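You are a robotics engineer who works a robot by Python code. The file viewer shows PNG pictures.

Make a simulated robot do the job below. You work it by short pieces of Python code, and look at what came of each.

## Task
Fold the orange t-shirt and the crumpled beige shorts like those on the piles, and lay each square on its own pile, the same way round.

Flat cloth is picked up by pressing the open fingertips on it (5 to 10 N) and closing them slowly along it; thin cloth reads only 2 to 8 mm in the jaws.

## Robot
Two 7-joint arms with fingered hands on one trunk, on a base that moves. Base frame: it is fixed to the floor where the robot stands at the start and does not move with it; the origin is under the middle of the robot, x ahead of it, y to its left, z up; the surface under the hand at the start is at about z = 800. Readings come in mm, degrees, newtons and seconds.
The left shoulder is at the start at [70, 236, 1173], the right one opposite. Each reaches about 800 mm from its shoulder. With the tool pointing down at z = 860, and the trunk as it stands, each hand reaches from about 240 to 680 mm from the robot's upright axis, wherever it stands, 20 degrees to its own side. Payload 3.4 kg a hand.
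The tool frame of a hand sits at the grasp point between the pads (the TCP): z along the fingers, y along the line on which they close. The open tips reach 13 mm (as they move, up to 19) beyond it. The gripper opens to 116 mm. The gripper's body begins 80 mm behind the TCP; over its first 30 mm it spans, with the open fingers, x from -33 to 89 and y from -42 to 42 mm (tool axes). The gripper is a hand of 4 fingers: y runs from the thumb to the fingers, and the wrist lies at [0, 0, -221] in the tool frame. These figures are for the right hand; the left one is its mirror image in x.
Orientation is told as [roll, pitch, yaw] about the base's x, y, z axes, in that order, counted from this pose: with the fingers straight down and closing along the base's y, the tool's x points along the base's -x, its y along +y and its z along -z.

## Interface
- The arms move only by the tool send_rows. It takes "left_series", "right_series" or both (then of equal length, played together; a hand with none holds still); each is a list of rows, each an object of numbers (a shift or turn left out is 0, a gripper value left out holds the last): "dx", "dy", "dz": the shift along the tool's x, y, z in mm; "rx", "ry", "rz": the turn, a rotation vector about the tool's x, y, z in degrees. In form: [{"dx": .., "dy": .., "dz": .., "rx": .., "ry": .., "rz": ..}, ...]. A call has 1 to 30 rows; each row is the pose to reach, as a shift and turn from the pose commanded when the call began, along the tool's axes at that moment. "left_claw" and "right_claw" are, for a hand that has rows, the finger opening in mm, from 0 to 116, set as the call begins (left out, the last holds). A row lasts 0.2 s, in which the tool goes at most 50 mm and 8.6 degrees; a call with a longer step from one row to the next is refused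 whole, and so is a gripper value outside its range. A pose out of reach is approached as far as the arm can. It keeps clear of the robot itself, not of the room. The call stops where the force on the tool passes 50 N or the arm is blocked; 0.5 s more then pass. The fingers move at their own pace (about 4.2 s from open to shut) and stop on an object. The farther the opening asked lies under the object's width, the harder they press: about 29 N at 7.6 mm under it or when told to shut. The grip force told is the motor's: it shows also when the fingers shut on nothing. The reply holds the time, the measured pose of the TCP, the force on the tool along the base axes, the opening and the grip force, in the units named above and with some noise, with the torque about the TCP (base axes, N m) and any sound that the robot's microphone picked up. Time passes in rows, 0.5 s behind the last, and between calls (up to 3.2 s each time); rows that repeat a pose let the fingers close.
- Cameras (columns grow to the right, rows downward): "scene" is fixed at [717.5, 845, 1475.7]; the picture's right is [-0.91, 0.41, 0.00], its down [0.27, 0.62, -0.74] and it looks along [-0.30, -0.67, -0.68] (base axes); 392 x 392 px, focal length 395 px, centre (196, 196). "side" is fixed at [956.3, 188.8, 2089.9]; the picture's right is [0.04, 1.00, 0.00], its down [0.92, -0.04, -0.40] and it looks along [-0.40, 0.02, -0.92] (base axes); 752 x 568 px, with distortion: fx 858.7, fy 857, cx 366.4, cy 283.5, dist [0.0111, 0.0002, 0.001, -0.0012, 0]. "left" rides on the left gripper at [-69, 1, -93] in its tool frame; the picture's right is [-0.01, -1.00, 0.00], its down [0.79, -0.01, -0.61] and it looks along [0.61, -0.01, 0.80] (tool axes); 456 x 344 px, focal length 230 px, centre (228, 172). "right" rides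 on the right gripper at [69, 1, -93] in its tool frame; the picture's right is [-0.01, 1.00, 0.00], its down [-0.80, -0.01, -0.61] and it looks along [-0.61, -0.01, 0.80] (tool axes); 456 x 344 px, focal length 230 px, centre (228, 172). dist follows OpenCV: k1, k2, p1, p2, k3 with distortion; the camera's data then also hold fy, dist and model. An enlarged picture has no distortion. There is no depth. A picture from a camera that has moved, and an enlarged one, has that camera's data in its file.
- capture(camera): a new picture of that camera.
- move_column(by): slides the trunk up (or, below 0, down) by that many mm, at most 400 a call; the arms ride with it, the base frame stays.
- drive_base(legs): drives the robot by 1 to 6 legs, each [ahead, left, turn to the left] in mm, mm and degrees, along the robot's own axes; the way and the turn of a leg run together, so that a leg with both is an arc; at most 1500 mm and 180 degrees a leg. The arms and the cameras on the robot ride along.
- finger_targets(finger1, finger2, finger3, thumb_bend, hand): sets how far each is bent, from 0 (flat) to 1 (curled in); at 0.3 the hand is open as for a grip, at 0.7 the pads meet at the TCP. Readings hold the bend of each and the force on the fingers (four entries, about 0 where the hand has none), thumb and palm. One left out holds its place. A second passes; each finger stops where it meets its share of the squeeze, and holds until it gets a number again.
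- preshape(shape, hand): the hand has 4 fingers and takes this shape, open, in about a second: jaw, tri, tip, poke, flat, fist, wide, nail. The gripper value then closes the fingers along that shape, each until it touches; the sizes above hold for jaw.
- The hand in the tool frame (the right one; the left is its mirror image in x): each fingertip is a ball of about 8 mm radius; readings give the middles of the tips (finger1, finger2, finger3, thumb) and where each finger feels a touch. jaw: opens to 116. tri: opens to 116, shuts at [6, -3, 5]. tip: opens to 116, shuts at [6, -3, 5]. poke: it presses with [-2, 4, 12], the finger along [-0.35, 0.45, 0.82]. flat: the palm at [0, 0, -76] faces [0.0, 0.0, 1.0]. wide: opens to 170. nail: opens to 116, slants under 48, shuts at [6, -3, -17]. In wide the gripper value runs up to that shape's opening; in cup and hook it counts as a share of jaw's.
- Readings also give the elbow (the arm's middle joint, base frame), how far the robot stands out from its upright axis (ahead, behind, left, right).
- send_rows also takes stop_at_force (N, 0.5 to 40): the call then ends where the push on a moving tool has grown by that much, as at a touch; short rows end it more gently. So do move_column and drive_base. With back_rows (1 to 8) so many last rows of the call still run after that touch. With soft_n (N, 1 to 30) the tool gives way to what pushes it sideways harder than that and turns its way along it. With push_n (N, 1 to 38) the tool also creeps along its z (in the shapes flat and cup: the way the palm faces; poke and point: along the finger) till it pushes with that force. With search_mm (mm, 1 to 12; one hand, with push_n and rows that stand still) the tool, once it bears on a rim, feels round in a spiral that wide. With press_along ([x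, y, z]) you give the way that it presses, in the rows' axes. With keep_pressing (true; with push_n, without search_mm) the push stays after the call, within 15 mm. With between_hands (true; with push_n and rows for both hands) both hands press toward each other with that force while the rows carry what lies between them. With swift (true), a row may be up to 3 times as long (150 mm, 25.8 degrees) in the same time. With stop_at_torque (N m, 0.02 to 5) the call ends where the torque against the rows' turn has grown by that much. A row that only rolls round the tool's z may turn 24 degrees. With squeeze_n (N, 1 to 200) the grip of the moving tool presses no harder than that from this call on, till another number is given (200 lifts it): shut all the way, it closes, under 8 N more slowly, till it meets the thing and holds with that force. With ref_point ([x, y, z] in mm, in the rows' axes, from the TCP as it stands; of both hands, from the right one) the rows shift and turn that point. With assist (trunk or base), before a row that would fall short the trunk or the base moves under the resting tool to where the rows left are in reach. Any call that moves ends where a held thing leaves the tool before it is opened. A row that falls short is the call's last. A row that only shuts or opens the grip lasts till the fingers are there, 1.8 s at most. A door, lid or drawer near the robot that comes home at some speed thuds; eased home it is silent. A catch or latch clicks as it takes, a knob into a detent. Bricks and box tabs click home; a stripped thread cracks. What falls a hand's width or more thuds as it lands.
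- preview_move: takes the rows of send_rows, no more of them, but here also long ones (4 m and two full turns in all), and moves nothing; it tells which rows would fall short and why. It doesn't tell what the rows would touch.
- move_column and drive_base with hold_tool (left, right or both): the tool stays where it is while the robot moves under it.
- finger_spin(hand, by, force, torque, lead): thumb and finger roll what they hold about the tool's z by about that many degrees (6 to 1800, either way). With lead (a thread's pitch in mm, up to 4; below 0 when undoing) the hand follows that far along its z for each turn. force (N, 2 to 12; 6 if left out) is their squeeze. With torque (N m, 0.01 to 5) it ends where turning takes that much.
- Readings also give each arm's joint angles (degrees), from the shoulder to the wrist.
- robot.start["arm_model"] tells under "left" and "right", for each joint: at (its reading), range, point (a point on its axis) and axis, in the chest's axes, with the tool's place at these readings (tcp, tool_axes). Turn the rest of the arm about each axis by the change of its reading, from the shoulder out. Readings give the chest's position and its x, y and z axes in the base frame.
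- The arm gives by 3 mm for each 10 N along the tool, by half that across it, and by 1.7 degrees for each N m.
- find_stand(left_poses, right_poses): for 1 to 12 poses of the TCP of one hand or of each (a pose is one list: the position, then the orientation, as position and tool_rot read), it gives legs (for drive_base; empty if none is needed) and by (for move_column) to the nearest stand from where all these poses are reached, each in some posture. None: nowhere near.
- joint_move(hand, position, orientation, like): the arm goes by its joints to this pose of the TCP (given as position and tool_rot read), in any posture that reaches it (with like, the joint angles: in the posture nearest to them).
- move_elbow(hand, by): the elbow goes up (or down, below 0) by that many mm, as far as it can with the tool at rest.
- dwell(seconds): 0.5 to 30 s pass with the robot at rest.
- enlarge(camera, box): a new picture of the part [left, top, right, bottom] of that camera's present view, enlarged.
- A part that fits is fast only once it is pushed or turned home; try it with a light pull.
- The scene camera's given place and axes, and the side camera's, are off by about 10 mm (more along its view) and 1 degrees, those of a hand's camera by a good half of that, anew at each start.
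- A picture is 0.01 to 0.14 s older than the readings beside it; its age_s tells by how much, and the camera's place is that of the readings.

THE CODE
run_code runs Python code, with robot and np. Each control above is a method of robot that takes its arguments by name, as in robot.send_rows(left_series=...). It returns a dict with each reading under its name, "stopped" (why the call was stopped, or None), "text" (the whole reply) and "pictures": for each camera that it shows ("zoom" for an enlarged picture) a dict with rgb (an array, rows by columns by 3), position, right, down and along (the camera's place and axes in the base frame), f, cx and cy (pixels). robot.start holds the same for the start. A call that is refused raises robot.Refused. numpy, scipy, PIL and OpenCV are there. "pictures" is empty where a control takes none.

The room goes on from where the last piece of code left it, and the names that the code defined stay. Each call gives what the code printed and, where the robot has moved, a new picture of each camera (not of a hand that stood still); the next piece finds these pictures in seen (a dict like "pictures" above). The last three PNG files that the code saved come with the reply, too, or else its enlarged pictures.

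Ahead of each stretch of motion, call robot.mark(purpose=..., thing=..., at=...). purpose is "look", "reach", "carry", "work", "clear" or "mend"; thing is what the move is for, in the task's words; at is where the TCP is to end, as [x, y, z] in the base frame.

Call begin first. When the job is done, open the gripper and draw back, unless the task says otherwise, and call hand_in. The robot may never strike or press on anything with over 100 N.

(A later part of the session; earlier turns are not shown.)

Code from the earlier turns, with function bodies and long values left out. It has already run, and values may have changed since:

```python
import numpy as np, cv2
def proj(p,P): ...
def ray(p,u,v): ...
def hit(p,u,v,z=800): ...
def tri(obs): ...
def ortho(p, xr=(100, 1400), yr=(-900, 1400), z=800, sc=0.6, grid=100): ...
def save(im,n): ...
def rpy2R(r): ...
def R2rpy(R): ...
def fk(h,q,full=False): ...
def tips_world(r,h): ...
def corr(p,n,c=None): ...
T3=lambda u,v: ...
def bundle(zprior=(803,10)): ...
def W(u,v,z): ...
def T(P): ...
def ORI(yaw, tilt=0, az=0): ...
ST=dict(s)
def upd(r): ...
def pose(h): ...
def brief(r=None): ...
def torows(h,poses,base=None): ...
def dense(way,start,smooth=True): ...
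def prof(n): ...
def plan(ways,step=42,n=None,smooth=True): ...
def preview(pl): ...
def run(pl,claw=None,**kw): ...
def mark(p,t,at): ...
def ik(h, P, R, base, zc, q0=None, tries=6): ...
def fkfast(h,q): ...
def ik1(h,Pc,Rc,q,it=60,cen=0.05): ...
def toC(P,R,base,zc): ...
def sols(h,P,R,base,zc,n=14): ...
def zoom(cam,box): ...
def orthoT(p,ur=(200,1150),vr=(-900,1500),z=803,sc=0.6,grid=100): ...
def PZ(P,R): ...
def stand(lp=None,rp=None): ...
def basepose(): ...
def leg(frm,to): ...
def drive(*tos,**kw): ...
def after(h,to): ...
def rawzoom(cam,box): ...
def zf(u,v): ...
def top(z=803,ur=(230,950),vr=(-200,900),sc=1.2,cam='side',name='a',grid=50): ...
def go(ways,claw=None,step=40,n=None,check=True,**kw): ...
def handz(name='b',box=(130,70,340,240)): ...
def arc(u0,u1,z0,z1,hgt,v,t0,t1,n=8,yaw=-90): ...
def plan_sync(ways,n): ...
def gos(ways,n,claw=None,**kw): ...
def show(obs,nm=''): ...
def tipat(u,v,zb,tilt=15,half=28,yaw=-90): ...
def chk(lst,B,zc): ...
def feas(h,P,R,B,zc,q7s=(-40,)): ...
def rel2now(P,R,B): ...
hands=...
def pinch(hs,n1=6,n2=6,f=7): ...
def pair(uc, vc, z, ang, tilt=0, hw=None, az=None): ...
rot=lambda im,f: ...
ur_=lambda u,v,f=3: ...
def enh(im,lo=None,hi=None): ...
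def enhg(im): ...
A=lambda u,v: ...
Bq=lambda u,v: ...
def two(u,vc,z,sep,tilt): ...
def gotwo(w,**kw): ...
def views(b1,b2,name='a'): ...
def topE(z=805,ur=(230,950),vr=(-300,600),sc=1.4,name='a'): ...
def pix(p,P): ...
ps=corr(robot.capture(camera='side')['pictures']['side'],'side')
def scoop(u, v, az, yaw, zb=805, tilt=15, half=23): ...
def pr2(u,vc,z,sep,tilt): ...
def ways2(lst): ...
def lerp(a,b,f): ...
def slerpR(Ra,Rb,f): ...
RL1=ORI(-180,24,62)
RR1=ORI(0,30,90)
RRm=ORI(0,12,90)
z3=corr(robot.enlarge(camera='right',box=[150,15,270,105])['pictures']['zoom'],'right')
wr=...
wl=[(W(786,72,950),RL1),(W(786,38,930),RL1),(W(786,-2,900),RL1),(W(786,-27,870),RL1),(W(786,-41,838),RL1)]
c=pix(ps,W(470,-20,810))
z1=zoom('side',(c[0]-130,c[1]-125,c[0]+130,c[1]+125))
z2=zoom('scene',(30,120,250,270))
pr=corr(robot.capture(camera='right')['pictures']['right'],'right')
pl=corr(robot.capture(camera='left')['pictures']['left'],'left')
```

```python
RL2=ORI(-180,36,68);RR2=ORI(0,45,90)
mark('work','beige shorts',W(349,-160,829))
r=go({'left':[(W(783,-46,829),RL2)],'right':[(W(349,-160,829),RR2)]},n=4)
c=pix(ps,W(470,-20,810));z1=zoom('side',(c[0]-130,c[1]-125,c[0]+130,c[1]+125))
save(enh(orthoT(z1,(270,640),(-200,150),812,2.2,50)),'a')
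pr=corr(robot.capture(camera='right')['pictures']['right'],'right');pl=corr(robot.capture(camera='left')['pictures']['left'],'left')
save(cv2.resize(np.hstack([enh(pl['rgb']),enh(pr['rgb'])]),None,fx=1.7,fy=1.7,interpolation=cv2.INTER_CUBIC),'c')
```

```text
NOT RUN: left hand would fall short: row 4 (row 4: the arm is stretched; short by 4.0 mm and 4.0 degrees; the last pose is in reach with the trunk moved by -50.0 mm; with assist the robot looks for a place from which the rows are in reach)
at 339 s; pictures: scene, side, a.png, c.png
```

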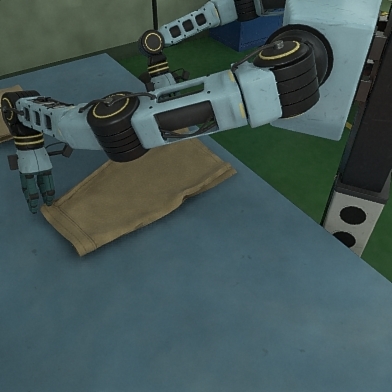

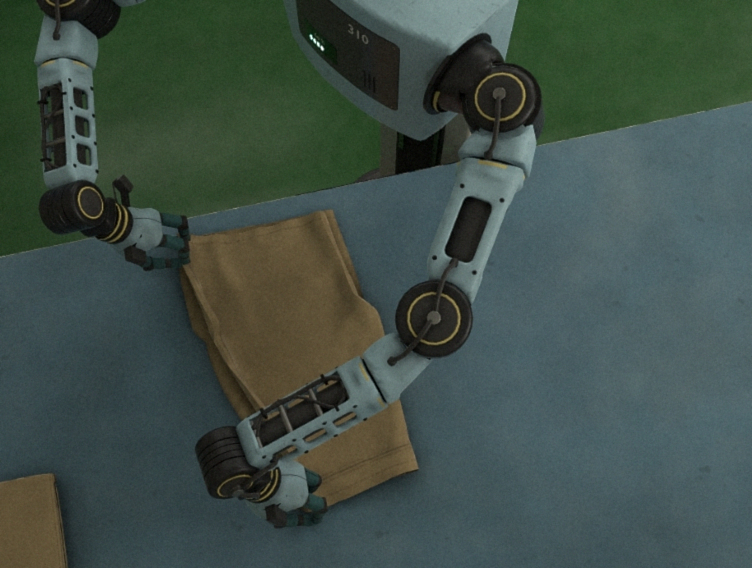

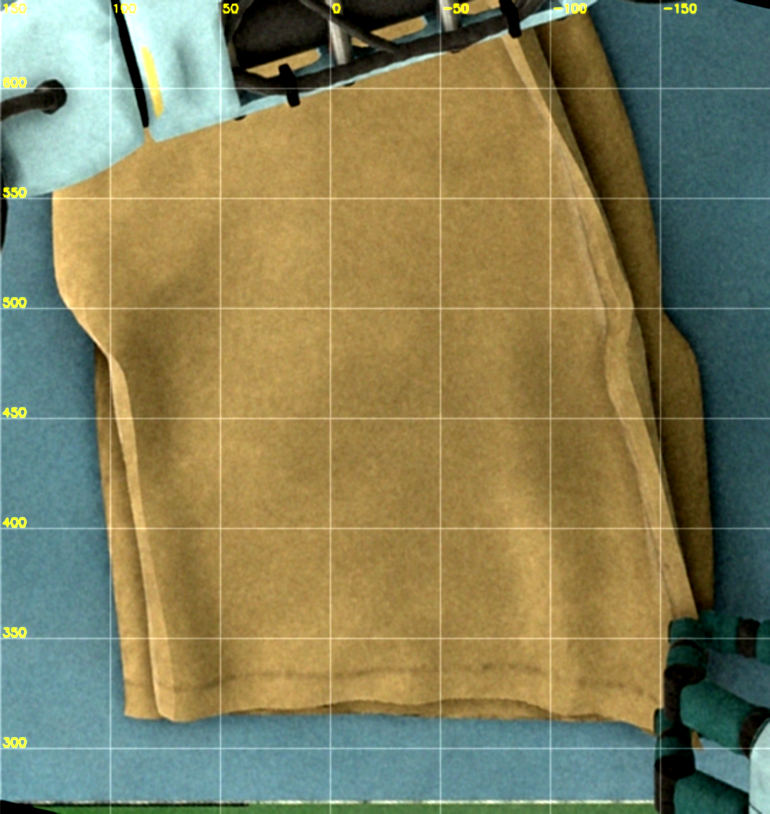

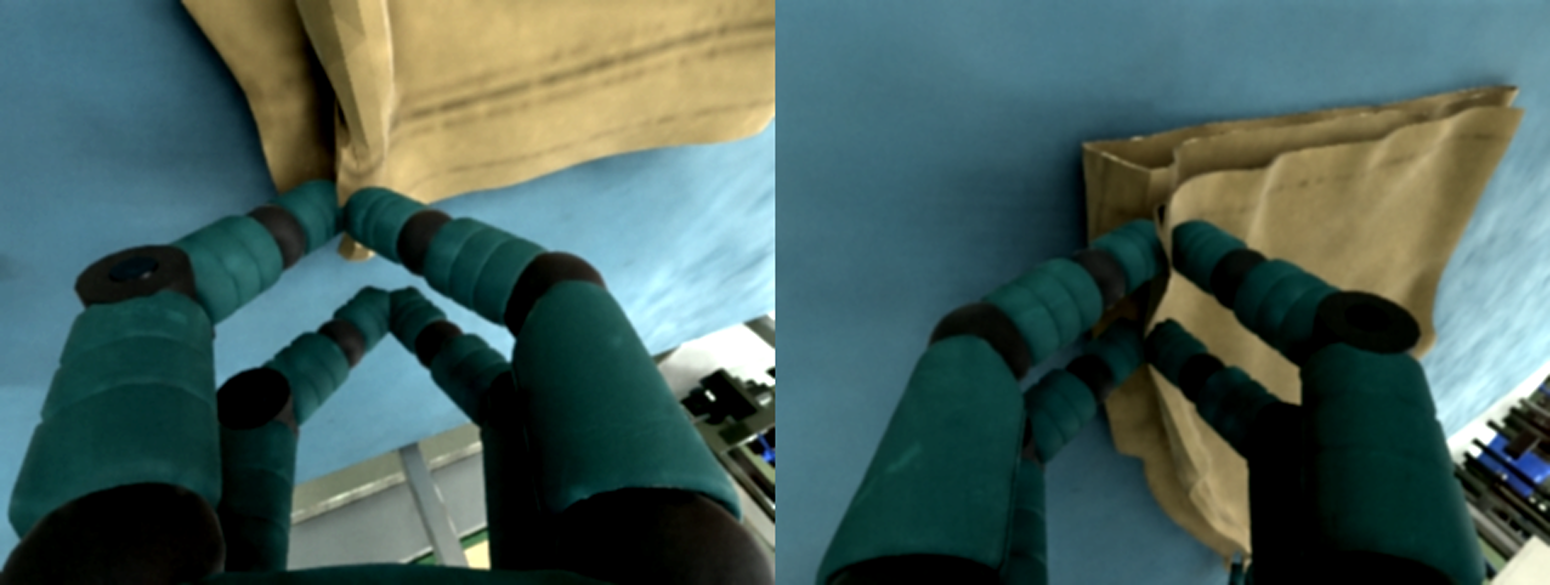

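```python
RL2=ORI(-180,29,60);RR2=ORI(0,42,90)
r=go({'left':[(W(783,-46,829),RL2)],'right':[(W(349,-161,829),RR2)]},n=4)
if r is not None:
    mark('clear','beige shorts',W(349,-190,880))
    r=go({'left':[(W(783,-50,834),RL2)],'right':[(W(349,-166,836),RR2)]},claw={'left':28,'right':28},n=7)
c=pix(ps,W(470,-20,810));z1=zoom('side',(c[0]-130,c[1]-125,c[0]+130,c[1]+125))
save(enh(orthoT(z1,(270,640),(-200,150),812,2.2,50)),'a')
pr=corr(robot.capture(camera='right')['pictures']['right'],'right');pl=corr(robot.capture(camera='left')['pictures']['left'],'left')
save(cv2.resize(np.hstack([enh(pl['rgb']),enh(pr['rgb'])]),None,fx=1.7,fy=1.7,interpolation=cv2.INTER_CUBIC),'c')
```

```text
left uvz [783.  -47.  829.2] rot [-25.9, 13.9, -172.2] F [-0.5, 0.5, 0.7] w 0.0 g 28.9 q [70, 22, -83, 38, 59, -96, -14]
right uvz [ 348.4 -160.8  829.3] rot [41.9, -0.1, 10.7] F [1.1, -1.4, 0.5] w 0.0 g 28.4 q [68, 24, -89, 62, 115, -88, -114]
t 340.1 stopped None base [187.1 241.1] -58.0 chest z 1190.0
left uvz [783.6 -49.9 833.6] rot [-25.7, 14.2, -172.7] F [-0.6, 1.5, -0.5] w 28.6 g 0.1 q [71, 22, -83, 38, 58, -97, -14]
right uvz [ 348.7 -166.4  835.1] rot [42.2, 0.4, 10.6] F [1.2, -0.8, -0.4] w 13.4 g 1.1 q [68, 23, -89, 61, 115, -90, -114]
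t 342.5 stopped None base [187.1 241.1] -58.0 chest z 1190.0
at 343 s; pictures: scene, right, left, side, a.png, c.png
```

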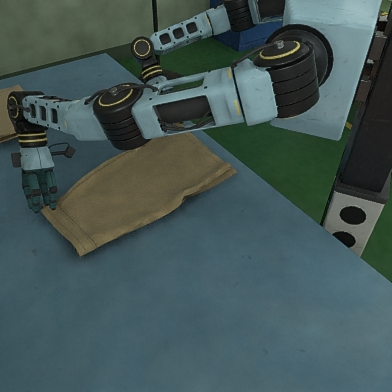

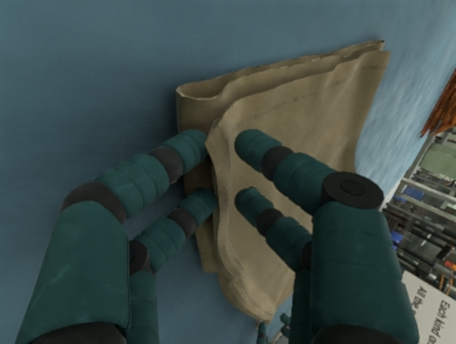

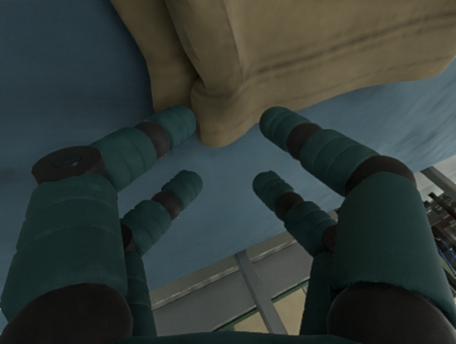

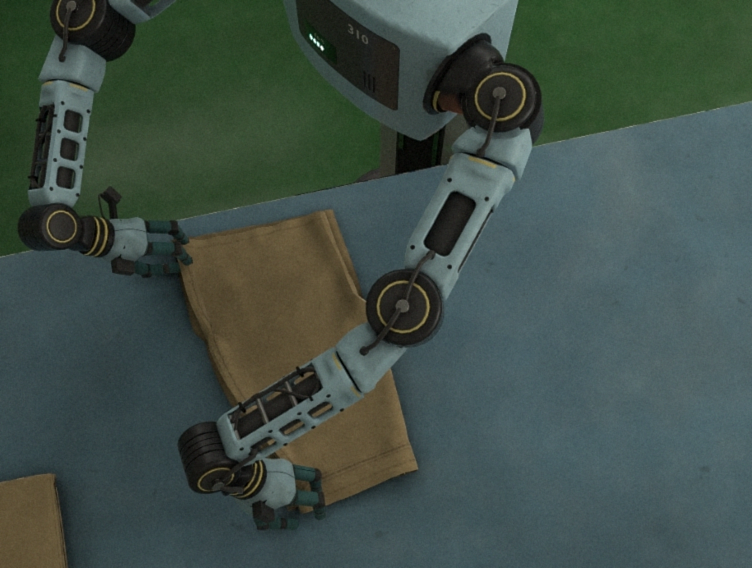

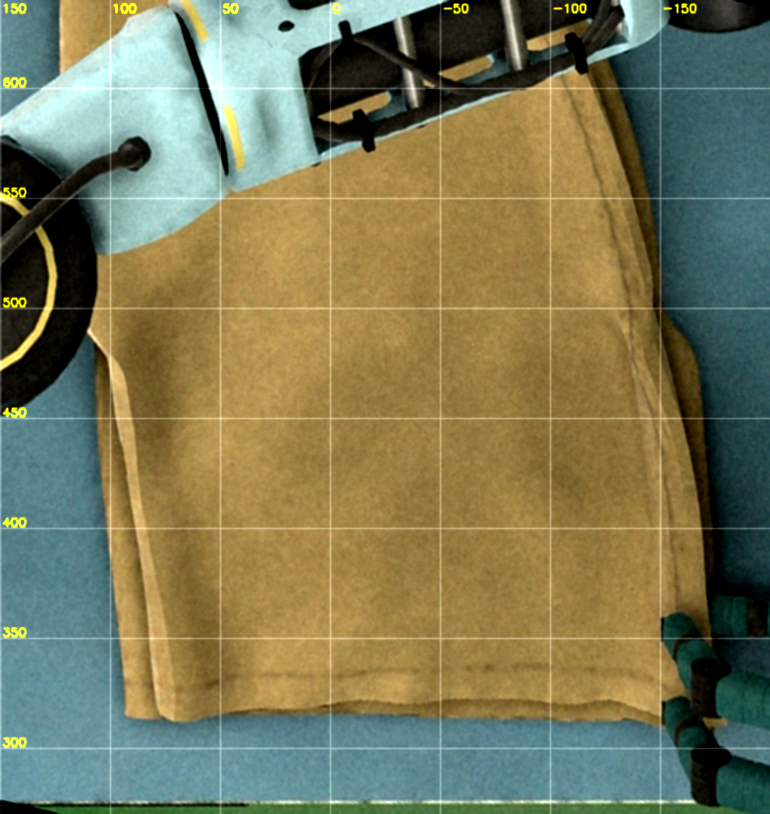

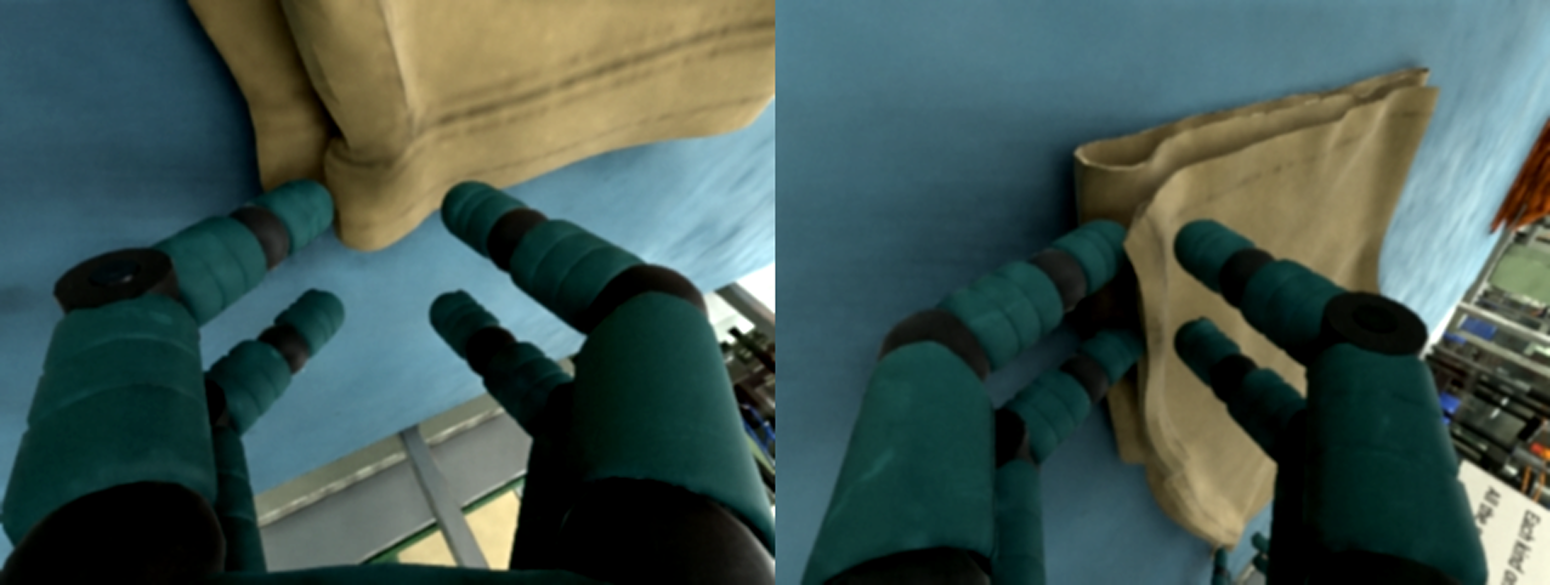

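```python
Bp=(110,-20,0);Bq=(235,-480,0)
for yl,yr in((-90,90),(-270,-90)):
    print(yl,yr)
    chk([('left',W(508,62,818),ORI(yl)),('right',W(508,-106,818),ORI(yr))],Bp,1190)
    chk([('left',W(560,62,1100),ORI(yl,15)),('right',W(560,-106,1100),ORI(yr,15))],Bp,1190)
    chk([('left',W(935,-454,1085),ORI(yl,35)),('right',W(935,-622,1085),ORI(yr,35))],Bq,1190)
    chk([('left',W(678,-454,858),ORI(yl,45)),('right',W(678,-622,858),ORI(yr,45))],Bq,1190)
    chk([('left',W(630,-454,868),ORI(yl,45)),('right',W(630,-622,868),ORI(yr,45))],Bq,1190)
print([j['range'] for j in robot.start['arm_model']['right']['joints']] if 'joints' in robot.start['arm_model']['right'] else robot.start['arm_model']['right'])
```

```text
-90 90
   left [508.  62. 818.] err 0.0 [66, 34, -91, 106, 67, -82, 74] elbow [290. 362. -98.] m 33
   right [ 508. -106.  818.] err 0.0 [69, 34, -94, 106, 69, -80, -105] elbow [ 294. -366.  -89.] m 35
   left [ 560.   62. 1100.] err 0.0 [112, 35, -91, 110, 96, -90, 75] elbow [290. 367.  90.] m 25
   right [ 560. -106. 1100.] err 0.0 [112, 35, -91, 110, 96, -91, -105] elbow [ 291. -371.   88.] m 24
   left [ 935. -454. 1085.] err 0.0 [94, 2, -80, 47, 61, -75, 46] elbow [341. 217.  24.] m 25
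   right [ 935. -622. 1085.] err 0.0 [97, 23, -88, 64, 71, -71, -136] elbow [ 328. -319.   35.] m 36
   left [ 678. -454.  858.] err 0.0 [26, 22, -68, 117, -9, -90, 69] elbow [ 194.  311. -231.] m 25
   right [ 678. -622.  858.] err 0.0 [50, 51, -89, 130, 6, -79, -92] elbow [ 215. -434. -124.] m 14
   left [ 630. -454.  868.] err 0.0 [16, 20, -66, 125, -19, -95, 64] elbow [ 150.  305. -252.] m 19
   right [ 630. -622.  868.] err 0.0 [45, 54, -89, 139, 1, -85, -91] elbow [ 197. -442. -131.] m 5
-270 -90
   left [508.  62. 818.] err 0.0 [69, 34, -94, 106, 69, -80, -105] elbow [294. 362. -88.] m 35
   right [ 508. -106.  818.] err 0.0 [66, 34, -91, 106, 67, -82, 74] elbow [ 290. -366.  -98.] m 33
   left [ 560.   62. 1100.] err 0.0 [111, 35, -91, 110, 96, -91, -105] elbow [291. 367.  89.] m 24
   right [ 560. -106. 1100.] err 0.0 [112, 35, -91, 110, 96, -91, 75] elbow [ 291. -371.   90.] m 24
   left [ 935. -454. 1085.] err 0.0 [97, 3, -87, 47, 68, -73, -133] elbow [340. 218.  36.] m 26
   right [ 935. -622. 1085.] err 0.0 [92, 23, -79, 64, 64, -75, 42] elbow [ 330. -317.   17.] m 40
   left [ 678. -454.  858.] err 0.0 [59, 26, -97, 117, 11, -90, -83] elbow [ 288.  328. -134.] m 25
   right [ 678. -622.  858.] err 0.0 [41, 51, -80, 130, 4, -79, 83] elbow [ 200. -432. -143.] m 14
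   left [ 630. -454.  868.] err 0.0 [62, 25, -103, 125, 11, -98, -76] elbow [ 294.  323. -127.] m 17
   right [ 630. -622.  868.] err 0.0 [36, 53, -80, 139, -1, -85, 84] elbow [ 180. -441. -148.] m 5
{'at': [117.04, 5.15, -88.43, 80.17, 116.01, -98.0, -12.64], 'range': [[-66.0, 170.0], [-23.0, 147.0], [-147.0, 147.0], [2.0, 144.0], [-164.0, 164.0], [-115.0, 115.0], [-172.0, 172.0]], 'point': [[67.6, -171.3, -0.1], [67.6, -238.2, -0.2], [140.3, -245.6, 37.1], [311.8, -234.4, 126.0], [357.7, -148.1, 152.5], [402.6, 51.1, 182.1], [402.8, 51.4, 127.1]], 'axis': [[0.0, -1.0, -0.0018], [0.4565, 0.0016, -0.8897], [0.8862, -0.0905, 0.4545], [-0.4585, -0.0289, 0.8882], [0.2176, 0.9654, 0.1437], [0.9754, -0.2202, 0.0026], [0.0035, 0.0038, -1.0]], 'slides': [False, False, False, False, False, False, False], 'tcp': [403.4, 52.0, -39.3], 'tool_axes': [[-1.0, 0.0014, -0.0035], [0.0014, 1.0, 0.0038], [0.0035, 0.0038, -1.0]]}
at 343 s; pictures: none, as the robot has not moved
```

```python
Bp=(110,-20,0)
PLn,RLn=rel2now(W(508,62,915),ORI(-90),Bp);PRn,RRn=rel2now(W(508,-106,915),ORI(90),Bp)
print(T(PLn),T(PRn))
mark('clear','beige shorts',W(508,-106,915))
r=gos({'left':[(W(778,-64,866),ORI(-180,26,56)),(W(660,-55,915),slerpR(ORI(-180,26,56),RLn,.5)),(PLn,RLn)],'right':[(W(349,-194,862),RR2),(W(340,-185,905),slerpR(RR2,RRn,.5)),(PRn,RRn)]},n=13,claw={'left':70,'right':70})
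if r is not None:
    mark('reach','beige shorts',W(508,-106,822))
    r=drive(Bp);brief()
    p=topE(810,(230,900),(-250,500),1.4,'b')
    hands((280,820),(-220,180),810,1.7,'c')
```

```text
[467.57487045 -52.92009198 915.        ] [ 325.10279029 -141.94652837  915.        ]
Traceback (most recent call last):
  File "code113", line 5, in <module>
    r=gos({'left':[(W(778,-64,866),ORI(-180,26,56)),(W(660,-55,915),slerpR(ORI(-180,26,56),RLn,.5)),(PLn,RLn)],'right':[(W(349,-194,862),RR2),(W(340,-185,905),slerpR(RR2,RRn,.5)),(PRn,RRn)]},n=13,claw={'left':70,'right':70})
  File "code32", line 20, in gos
    r=run(pl,claw,**kw);brief();return r
  File "code7", line 65, in run
    r=upd(robot.send_rows(**a,**kw))
          ~~~~~~~~~~~~~~~^^^^^^^^^^
Refused: row 11 steps farther than a row can; nothing moved
at 343 s; pictures: scene, side
```

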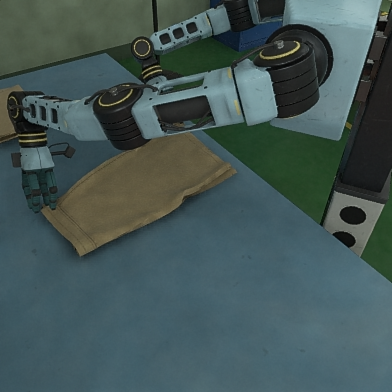

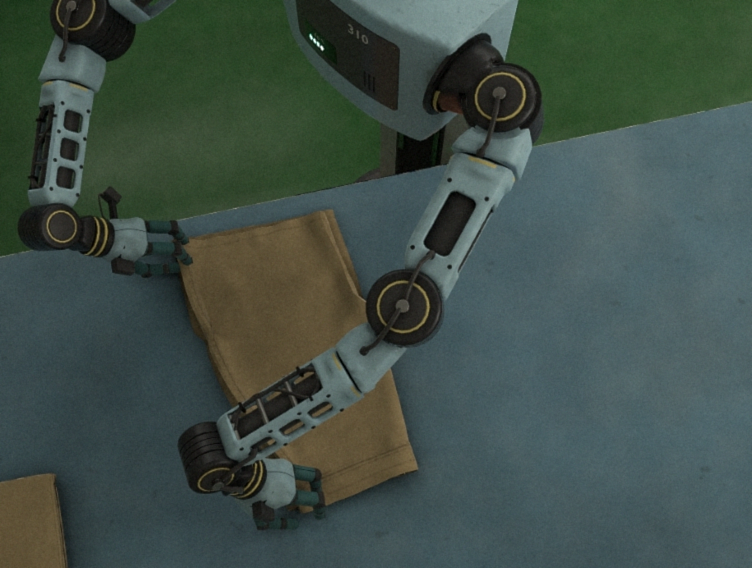

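```python
r=gos({'left':[(W(778,-64,866),ORI(-180,26,56)),(W(630,-55,915),slerpR(ORI(-180,26,56),RLn,.5)),(PLn,RLn)],'right':[(W(349,-194,862),RR2),(W(340,-185,905),slerpR(RR2,RRn,.5)),(PRn,RRn)]},n=16,claw={'left':70,'right':70})
if r is not None:
    p=topE(810,(230,900),(-250,500),1.1,'a')
    mark('reach','beige shorts',W(508,-106,822))
    r=drive(Bp);brief()
    p=topE(810,(230,900),(-250,500),1.4,'b')
    hands((280,820),(-220,180),810,1.7,'c')
```

```text
left uvz [466.  -51.3 915.9] rot [0.2, 0.0, -137.4] F [0.4, 0.2, -0.1] w 68.8 g 0.0 q [65, 34, -73, 114, 71, -100, 76]
right uvz [ 325.  -141.7  915.4] rot [-0.3, -0.2, 42.6] F [0.6, 0.7, -0.3] w 68.5 g 0.1 q [88, 36, -97, 114, 84, -83, -101]
t 346.4 stopped None base [187.1 241.1] -58.0 chest z 1190.0
left uvz [508.7  65.4 916.5] rot [0.1, 0.0, -79.3] F [-0.2, 0.1, -0.6] w 68.8 g 0.1 q [65, 34, -73, 114, 71, -100, 75]
right uvz [ 510.  -102.2  915.7] rot [-0.2, -0.2, 100.7] F [-0.6, 0.5, -0.3] w 68.5 g 0.0 q [88, 36, -97, 115, 85, -83, -101]
t 349.5 stopped None base [111.3 -19.7] 0.1 chest z 1190.0
at 350 s; pictures: scene, right, left, side, a.png, b.png, c.png
```

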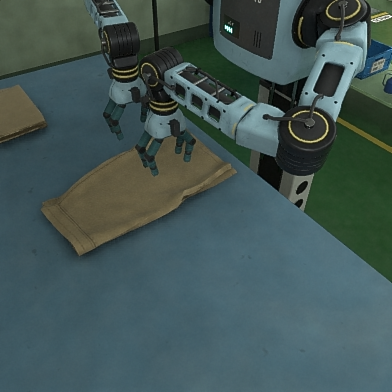

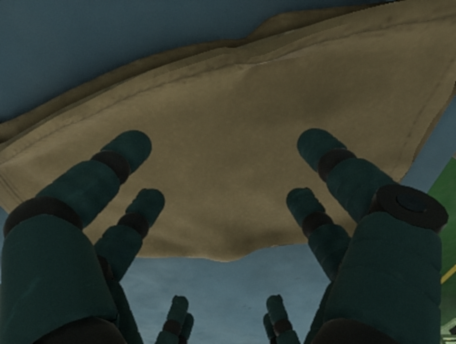

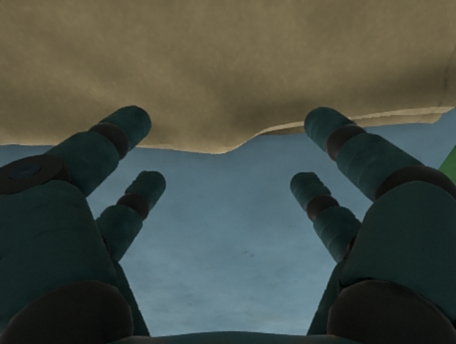

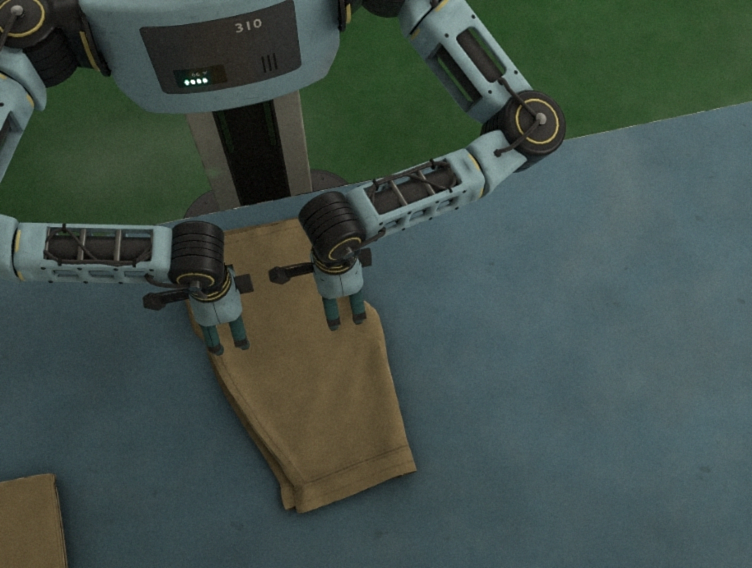

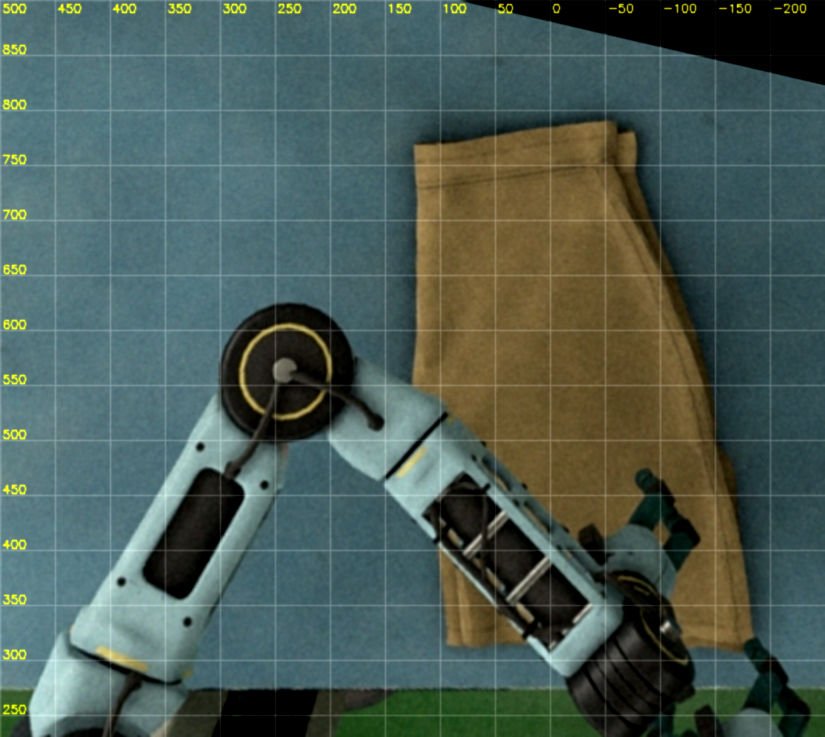

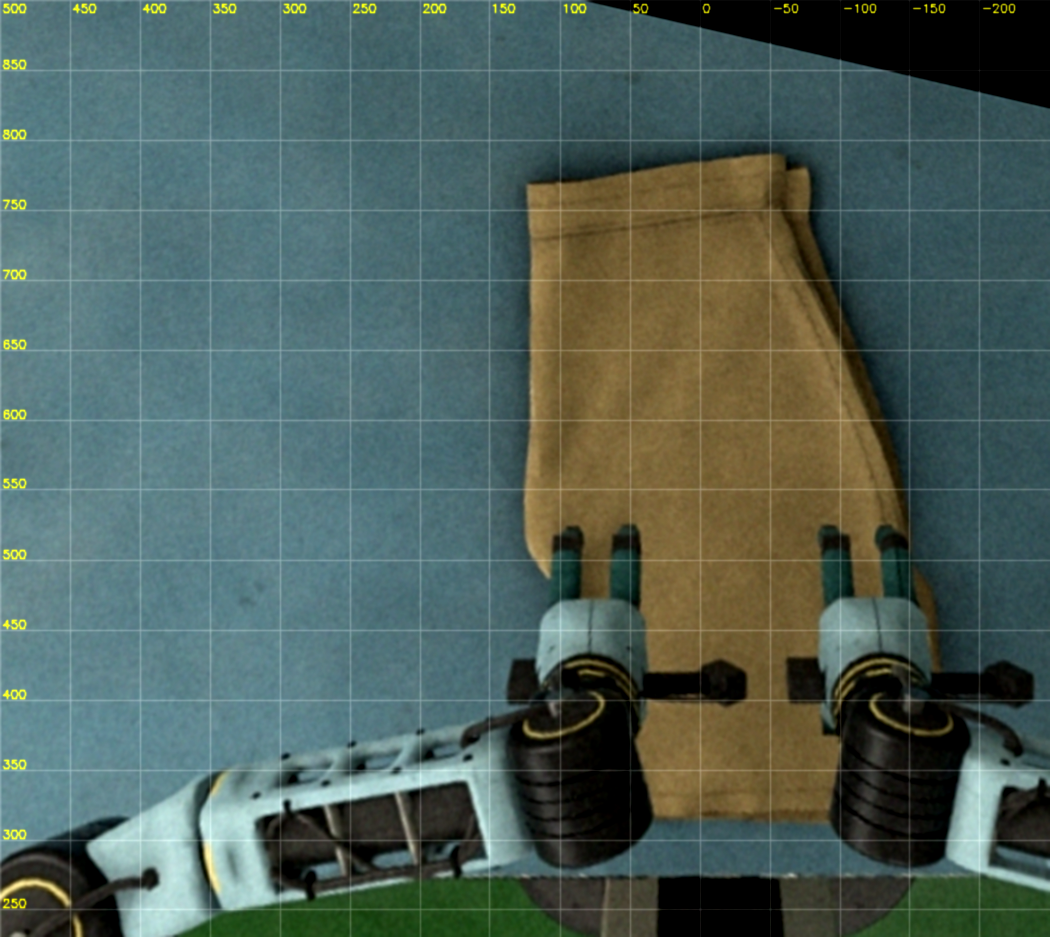

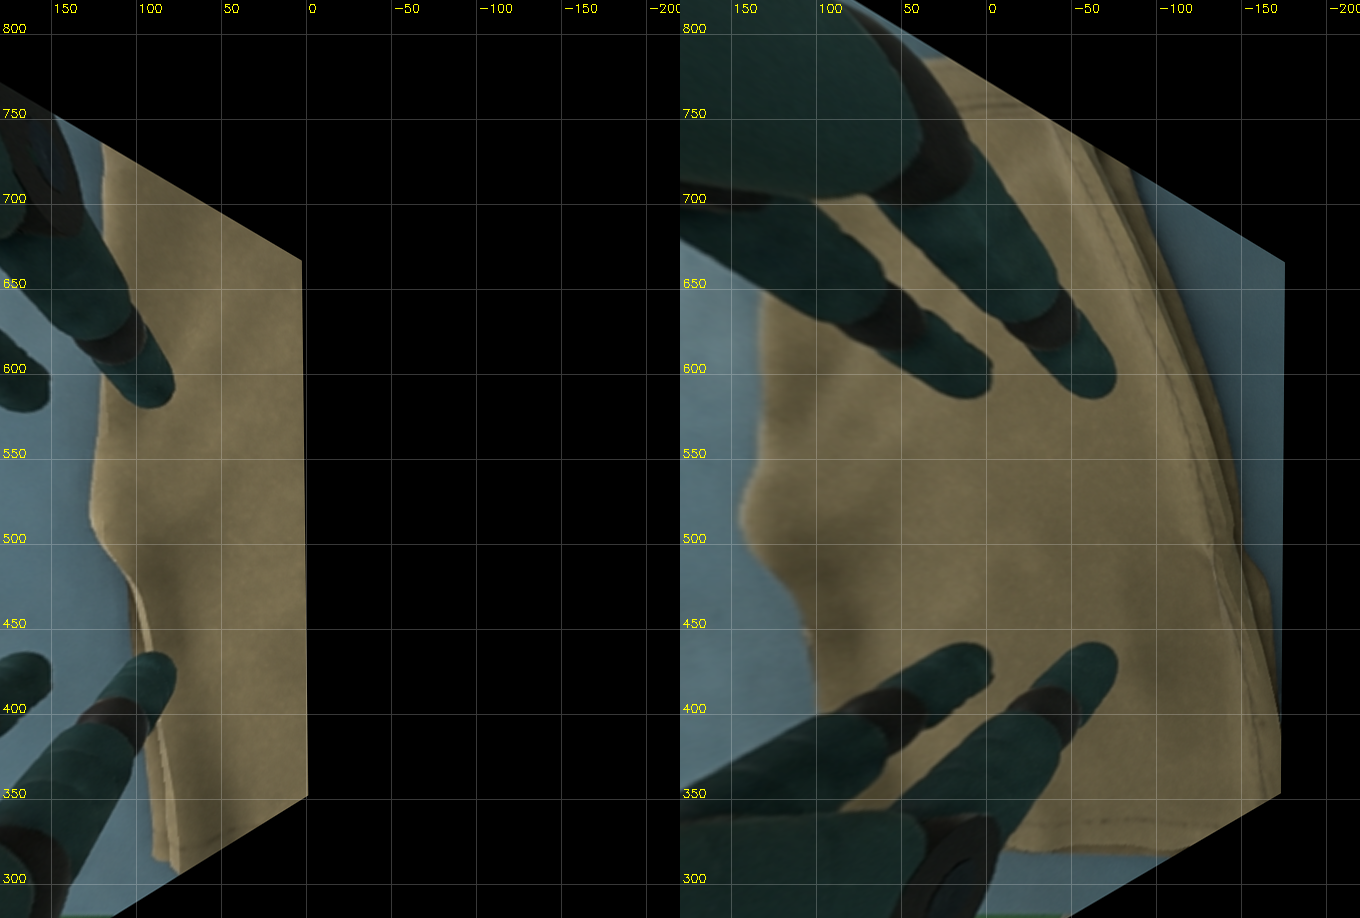

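```python
mark('reach','beige shorts',W(511,-103,826))
r=go({'left':[(W(511,63,834),ORI(-90))],'right':[(W(511,-103,834),ORI(90))]},step=28)
print(ST['left_fingertips'])
pinch(['left','right'],n1=5,n2=15,f=7)
pr=corr(robot.capture(camera='right')['pictures']['right'],'right');pl=corr(robot.capture(camera='left')['pictures']['left'],'left')
save(cv2.resize(np.hstack([enh(pl['rgb']),enh(pr['rgb'])]),None,fx=1.7,fy=1.7,interpolation=cv2.INTER_CUBIC),'c')
z2=zoom('scene',(30,100,250,270));save(cv2.resize(enh(z2['rgb']),None,fx=2.2,fy=2.2,interpolation=cv2.INTER_CUBIC),'b')
```

```text
left uvz [510.9  62.8 834.1] rot [0.1, 0.0, -79.3] F [-0.2, -0.2, 0.4] w 68.8 g 0.1 q [58, 33, -79, 108, 62, -91, 72]
right uvz [ 511.3 -103.   833.6] rot [0.0, -0.1, 100.7] F [-0.5, 0.5, 0.1] w 68.5 g 0.1 q [80, 34, -103, 109, 75, -75, -102]
t 350.7 stopped None base [111.3 -19.7] 0.1 chest z 1190.0
[[-18.6, 43.3, 3.9], [18.7, 43.0, 3.9], [19.4, -42.9, 4.5], [-19.4, -42.7, 4.6]]
pressed [([511.6, 62.6, 818.0], [0.0, 0.1, 7.4]), ([511.2, -103.1, 817.2], [-0.6, -0.3, 6.4])]
left uvz [511.   62.7 817.6] rot [0.2, -0.1, -79.3] F [0.2, -0.3, 7.2] w 18.7 g 29.3 q [56, 33, -80, 106, 60, -89, 71]
right uvz [ 510.7 -102.9  817.2] rot [0.0, -0.3, 100.8] F [0.5, 0.9, 6.7] w 16.2 g 28.5 q [78, 33, -104, 107, 73, -74, -103]
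t 360.2 stopped None base [111.3 -19.7] 0.1 chest z 1190.1
[[[-19.0, 6.2, -0.2], [19.2, 8.8, 1.1], [18.7, -9.8, 1.4], [-18.3, -13.2, 1.7]], [[19.2, 12.4, 1.3], [-19.4, 11.7, 1.4], [-18.9, -8.1, 0.9], [18.3, -6.1, 1.2]]]
at 360 s; pictures: scene, right, left, side, c.png, b.png
```

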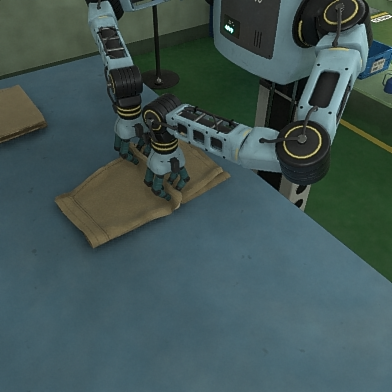

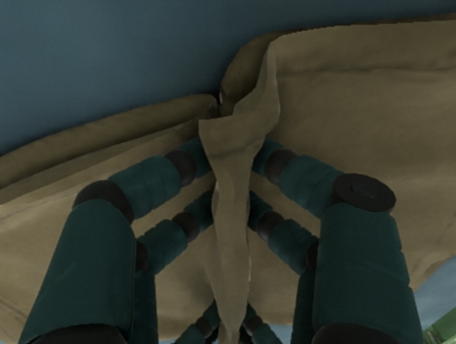

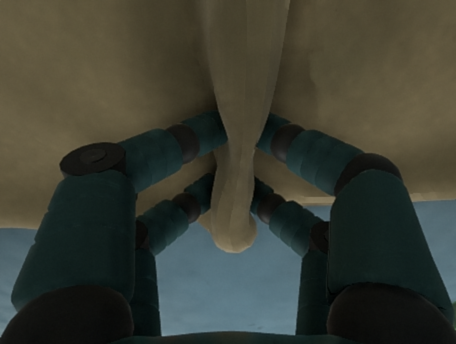

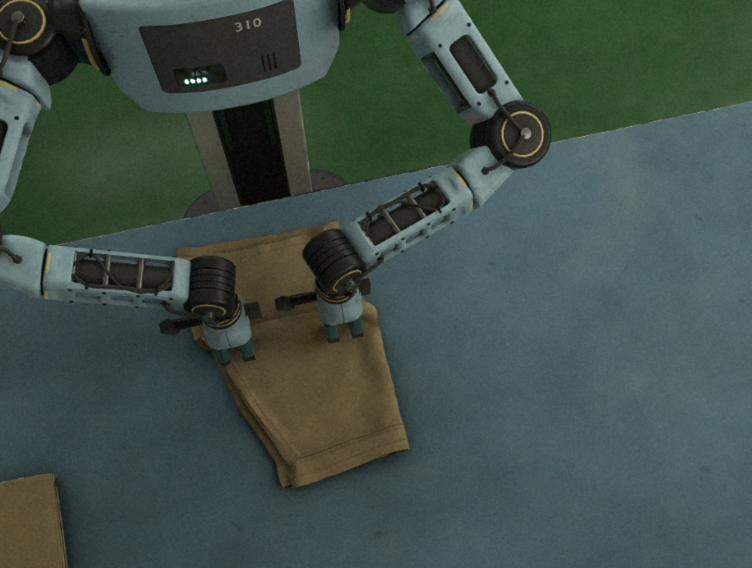

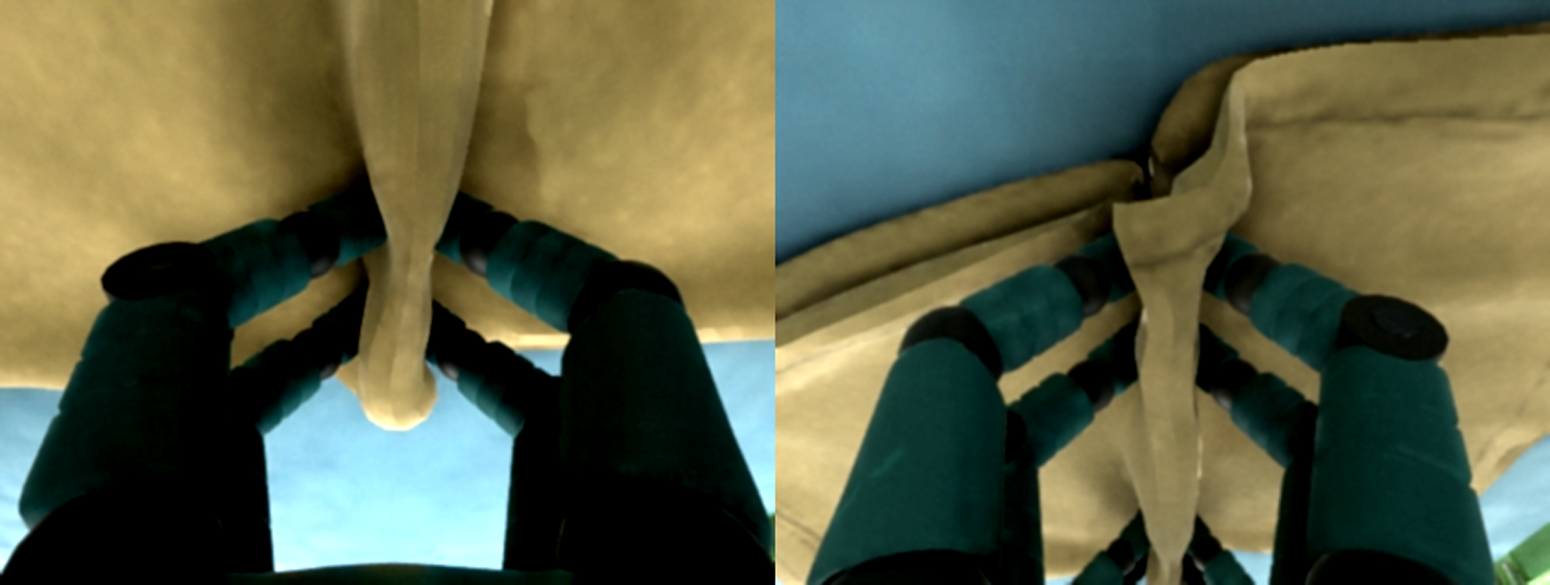

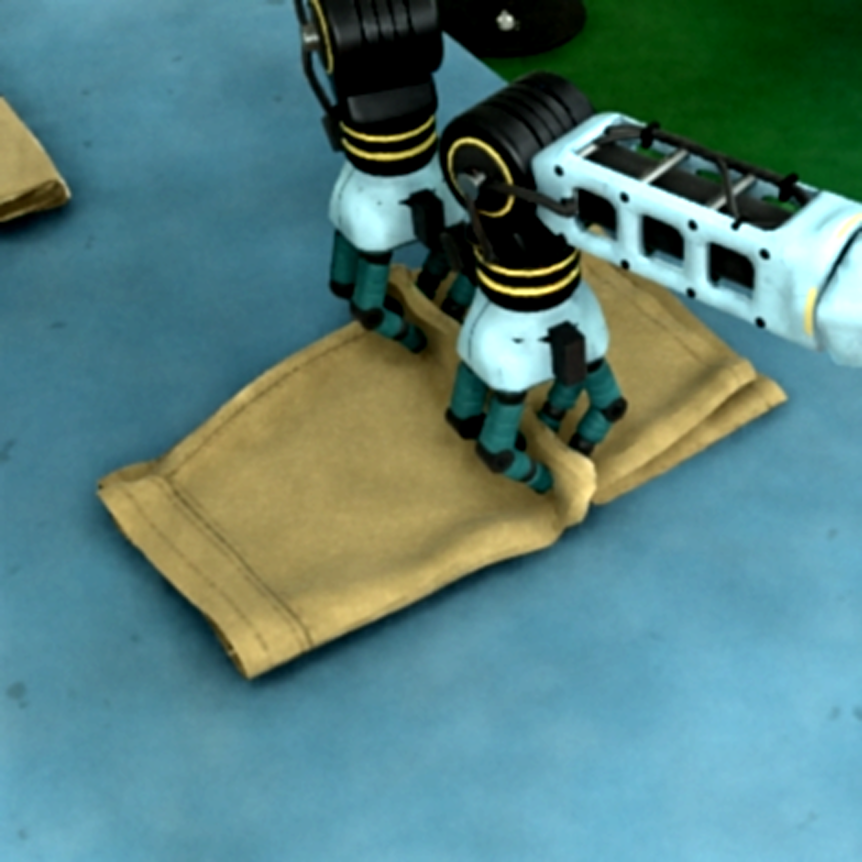

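```python
def pr3(u,vl,z,tilt,sep=166): return {'left':(W(u,vl,z),ORI(-90,tilt,0)),'right':(W(u,vl-sep,z),ORI(90,tilt,0))}
mark('carry','beige shorts',W(681,-620,858))
r=go(ways2([pr3(511,63,900,0),pr3(535,63,1040,4),pr3(570,63,1118,12)]),step=30)
pr=corr(robot.capture(camera='right')['pictures']['right'],'right');pl=corr(robot.capture(camera='left')['pictures']['left'],'left')
save(cv2.resize(np.hstack([enh(pl['rgb']),enh(pr['rgb'])]),None,fx=1.7,fy=1.7,interpolation=cv2.INTER_CUBIC),'c')
views((40,0,290,250),(100,130,480,420),'a')
```

```text
left uvz [ 571.3   62.7 1115.8] rot [11.8, 0.0, -79.4] F [-0.3, -0.9, -1.5] w 17.2 g 29.5 q [100, 31, -76, 104, 92, -104, 73]
right uvz [ 570.2 -102.  1114.8] rot [-12.1, 0.3, 100.7] F [-1.4, 0.2, -2.0] w 13.7 g 28.5 q [106, 33, -82, 105, 96, -99, -107]
t 363.3 stopped None base [111.3 -19.7] 0.1 chest z 1189.9
at 364 s; pictures: scene, right, left, side, c.png, a.png
```

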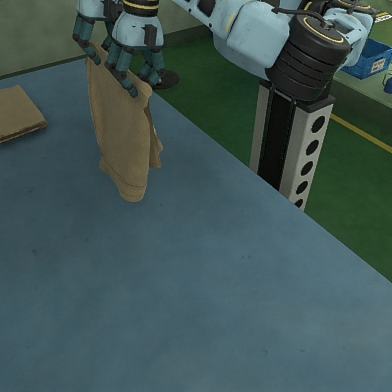

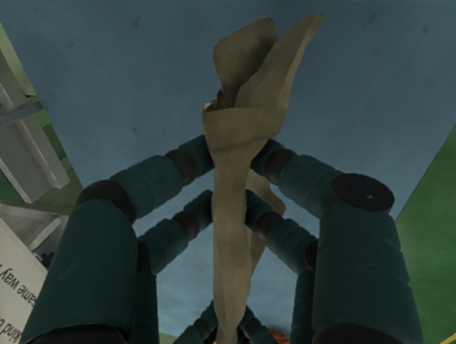

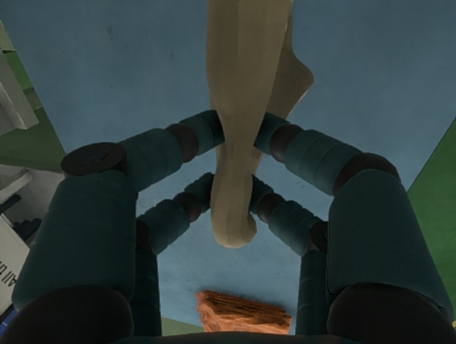

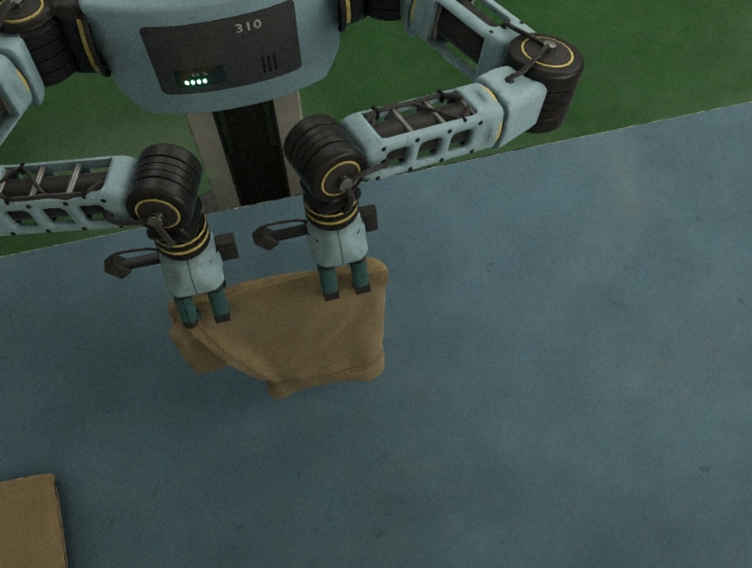

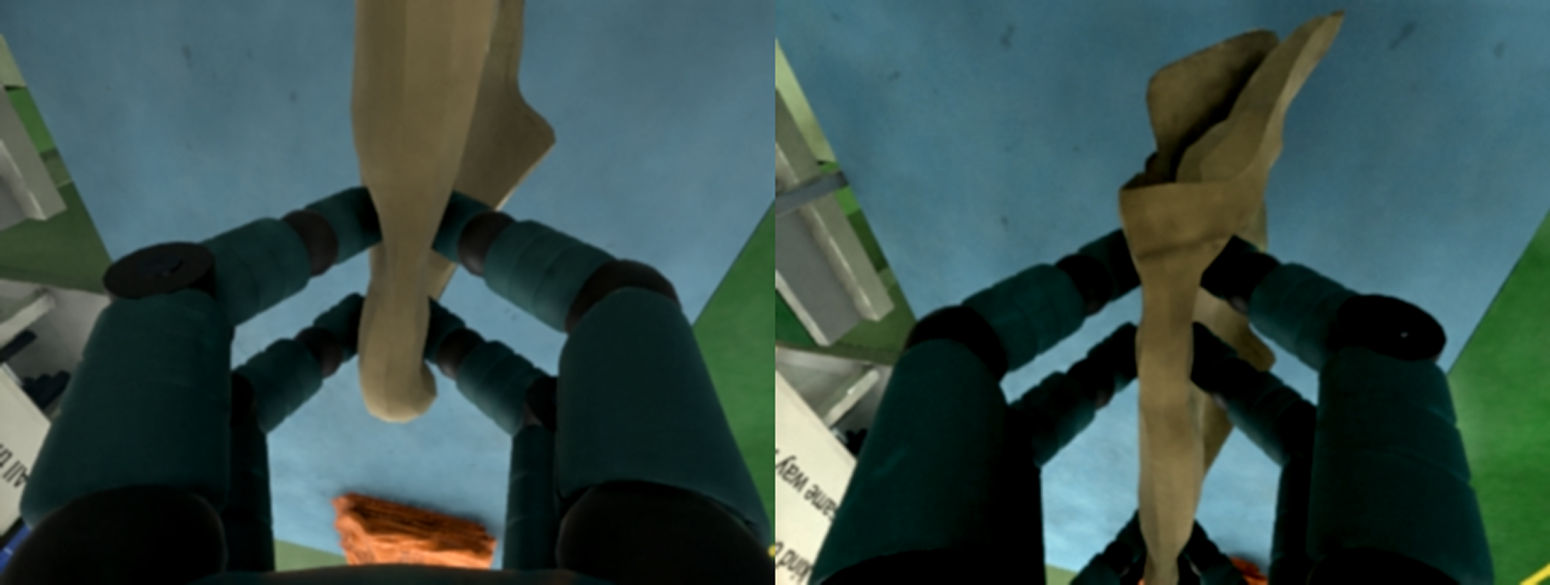

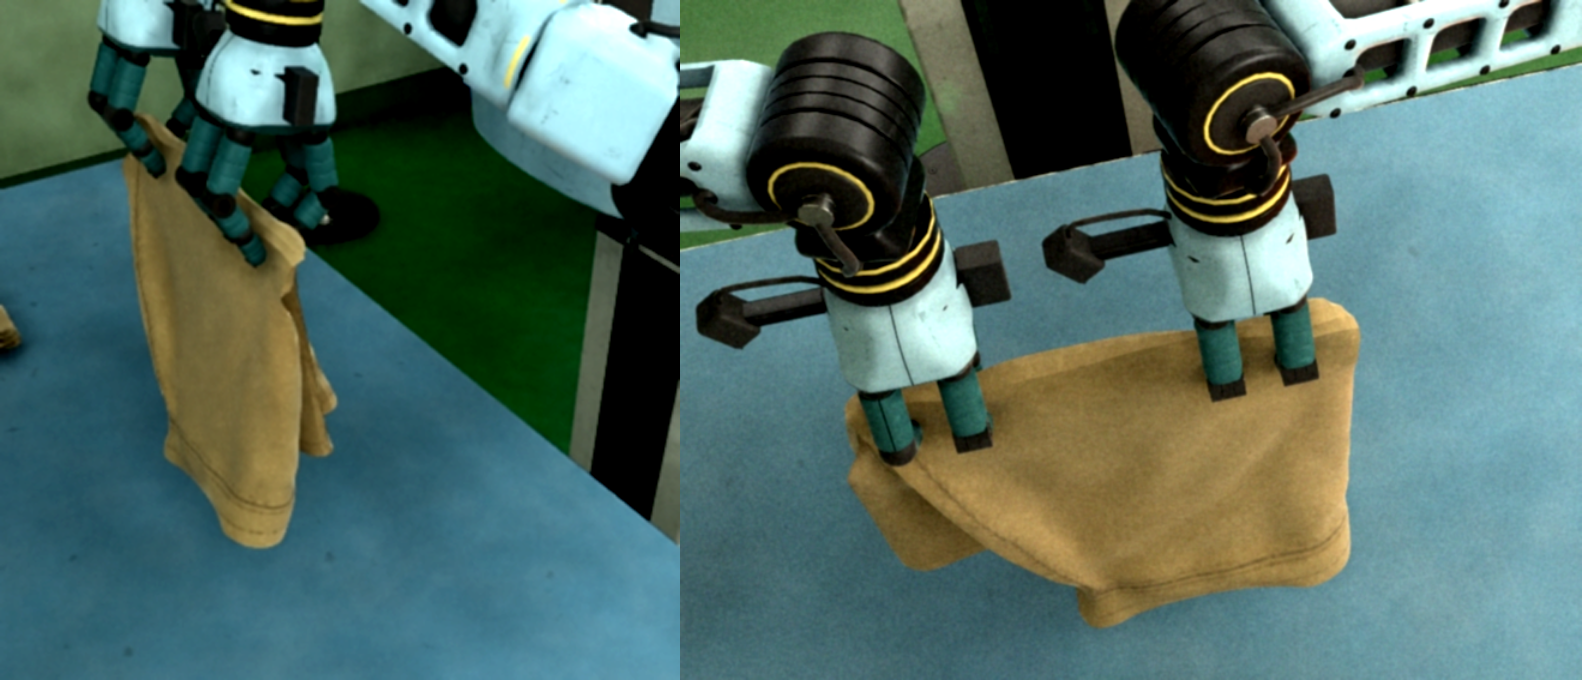

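```python
a_=zoom('scene',(70,30,190,210));b_=zoom('side',(150,240,410,420))
print(a_['rgb'].shape,b_['rgb'].shape)
save(cv2.resize(enh(a_['rgb']),None,fx=2,fy=2,interpolation=cv2.INTER_CUBIC),'a');save(enh(b_['rgb']),'b')
c1=zoom('scene',(0,70,70,150));c2=zoom('side',(0,460,110,568))
save(np.hstack([enh(orthoT(c1,(600,960),(-720,-340),828,2,50)),enh(orthoT(c2,(600,960),(-720,-340),828,2,50))]),'c')
```

```text
(392, 392, 3) (567, 752, 3)
at 367 s; pictures: a.png, b.png, c.png
```

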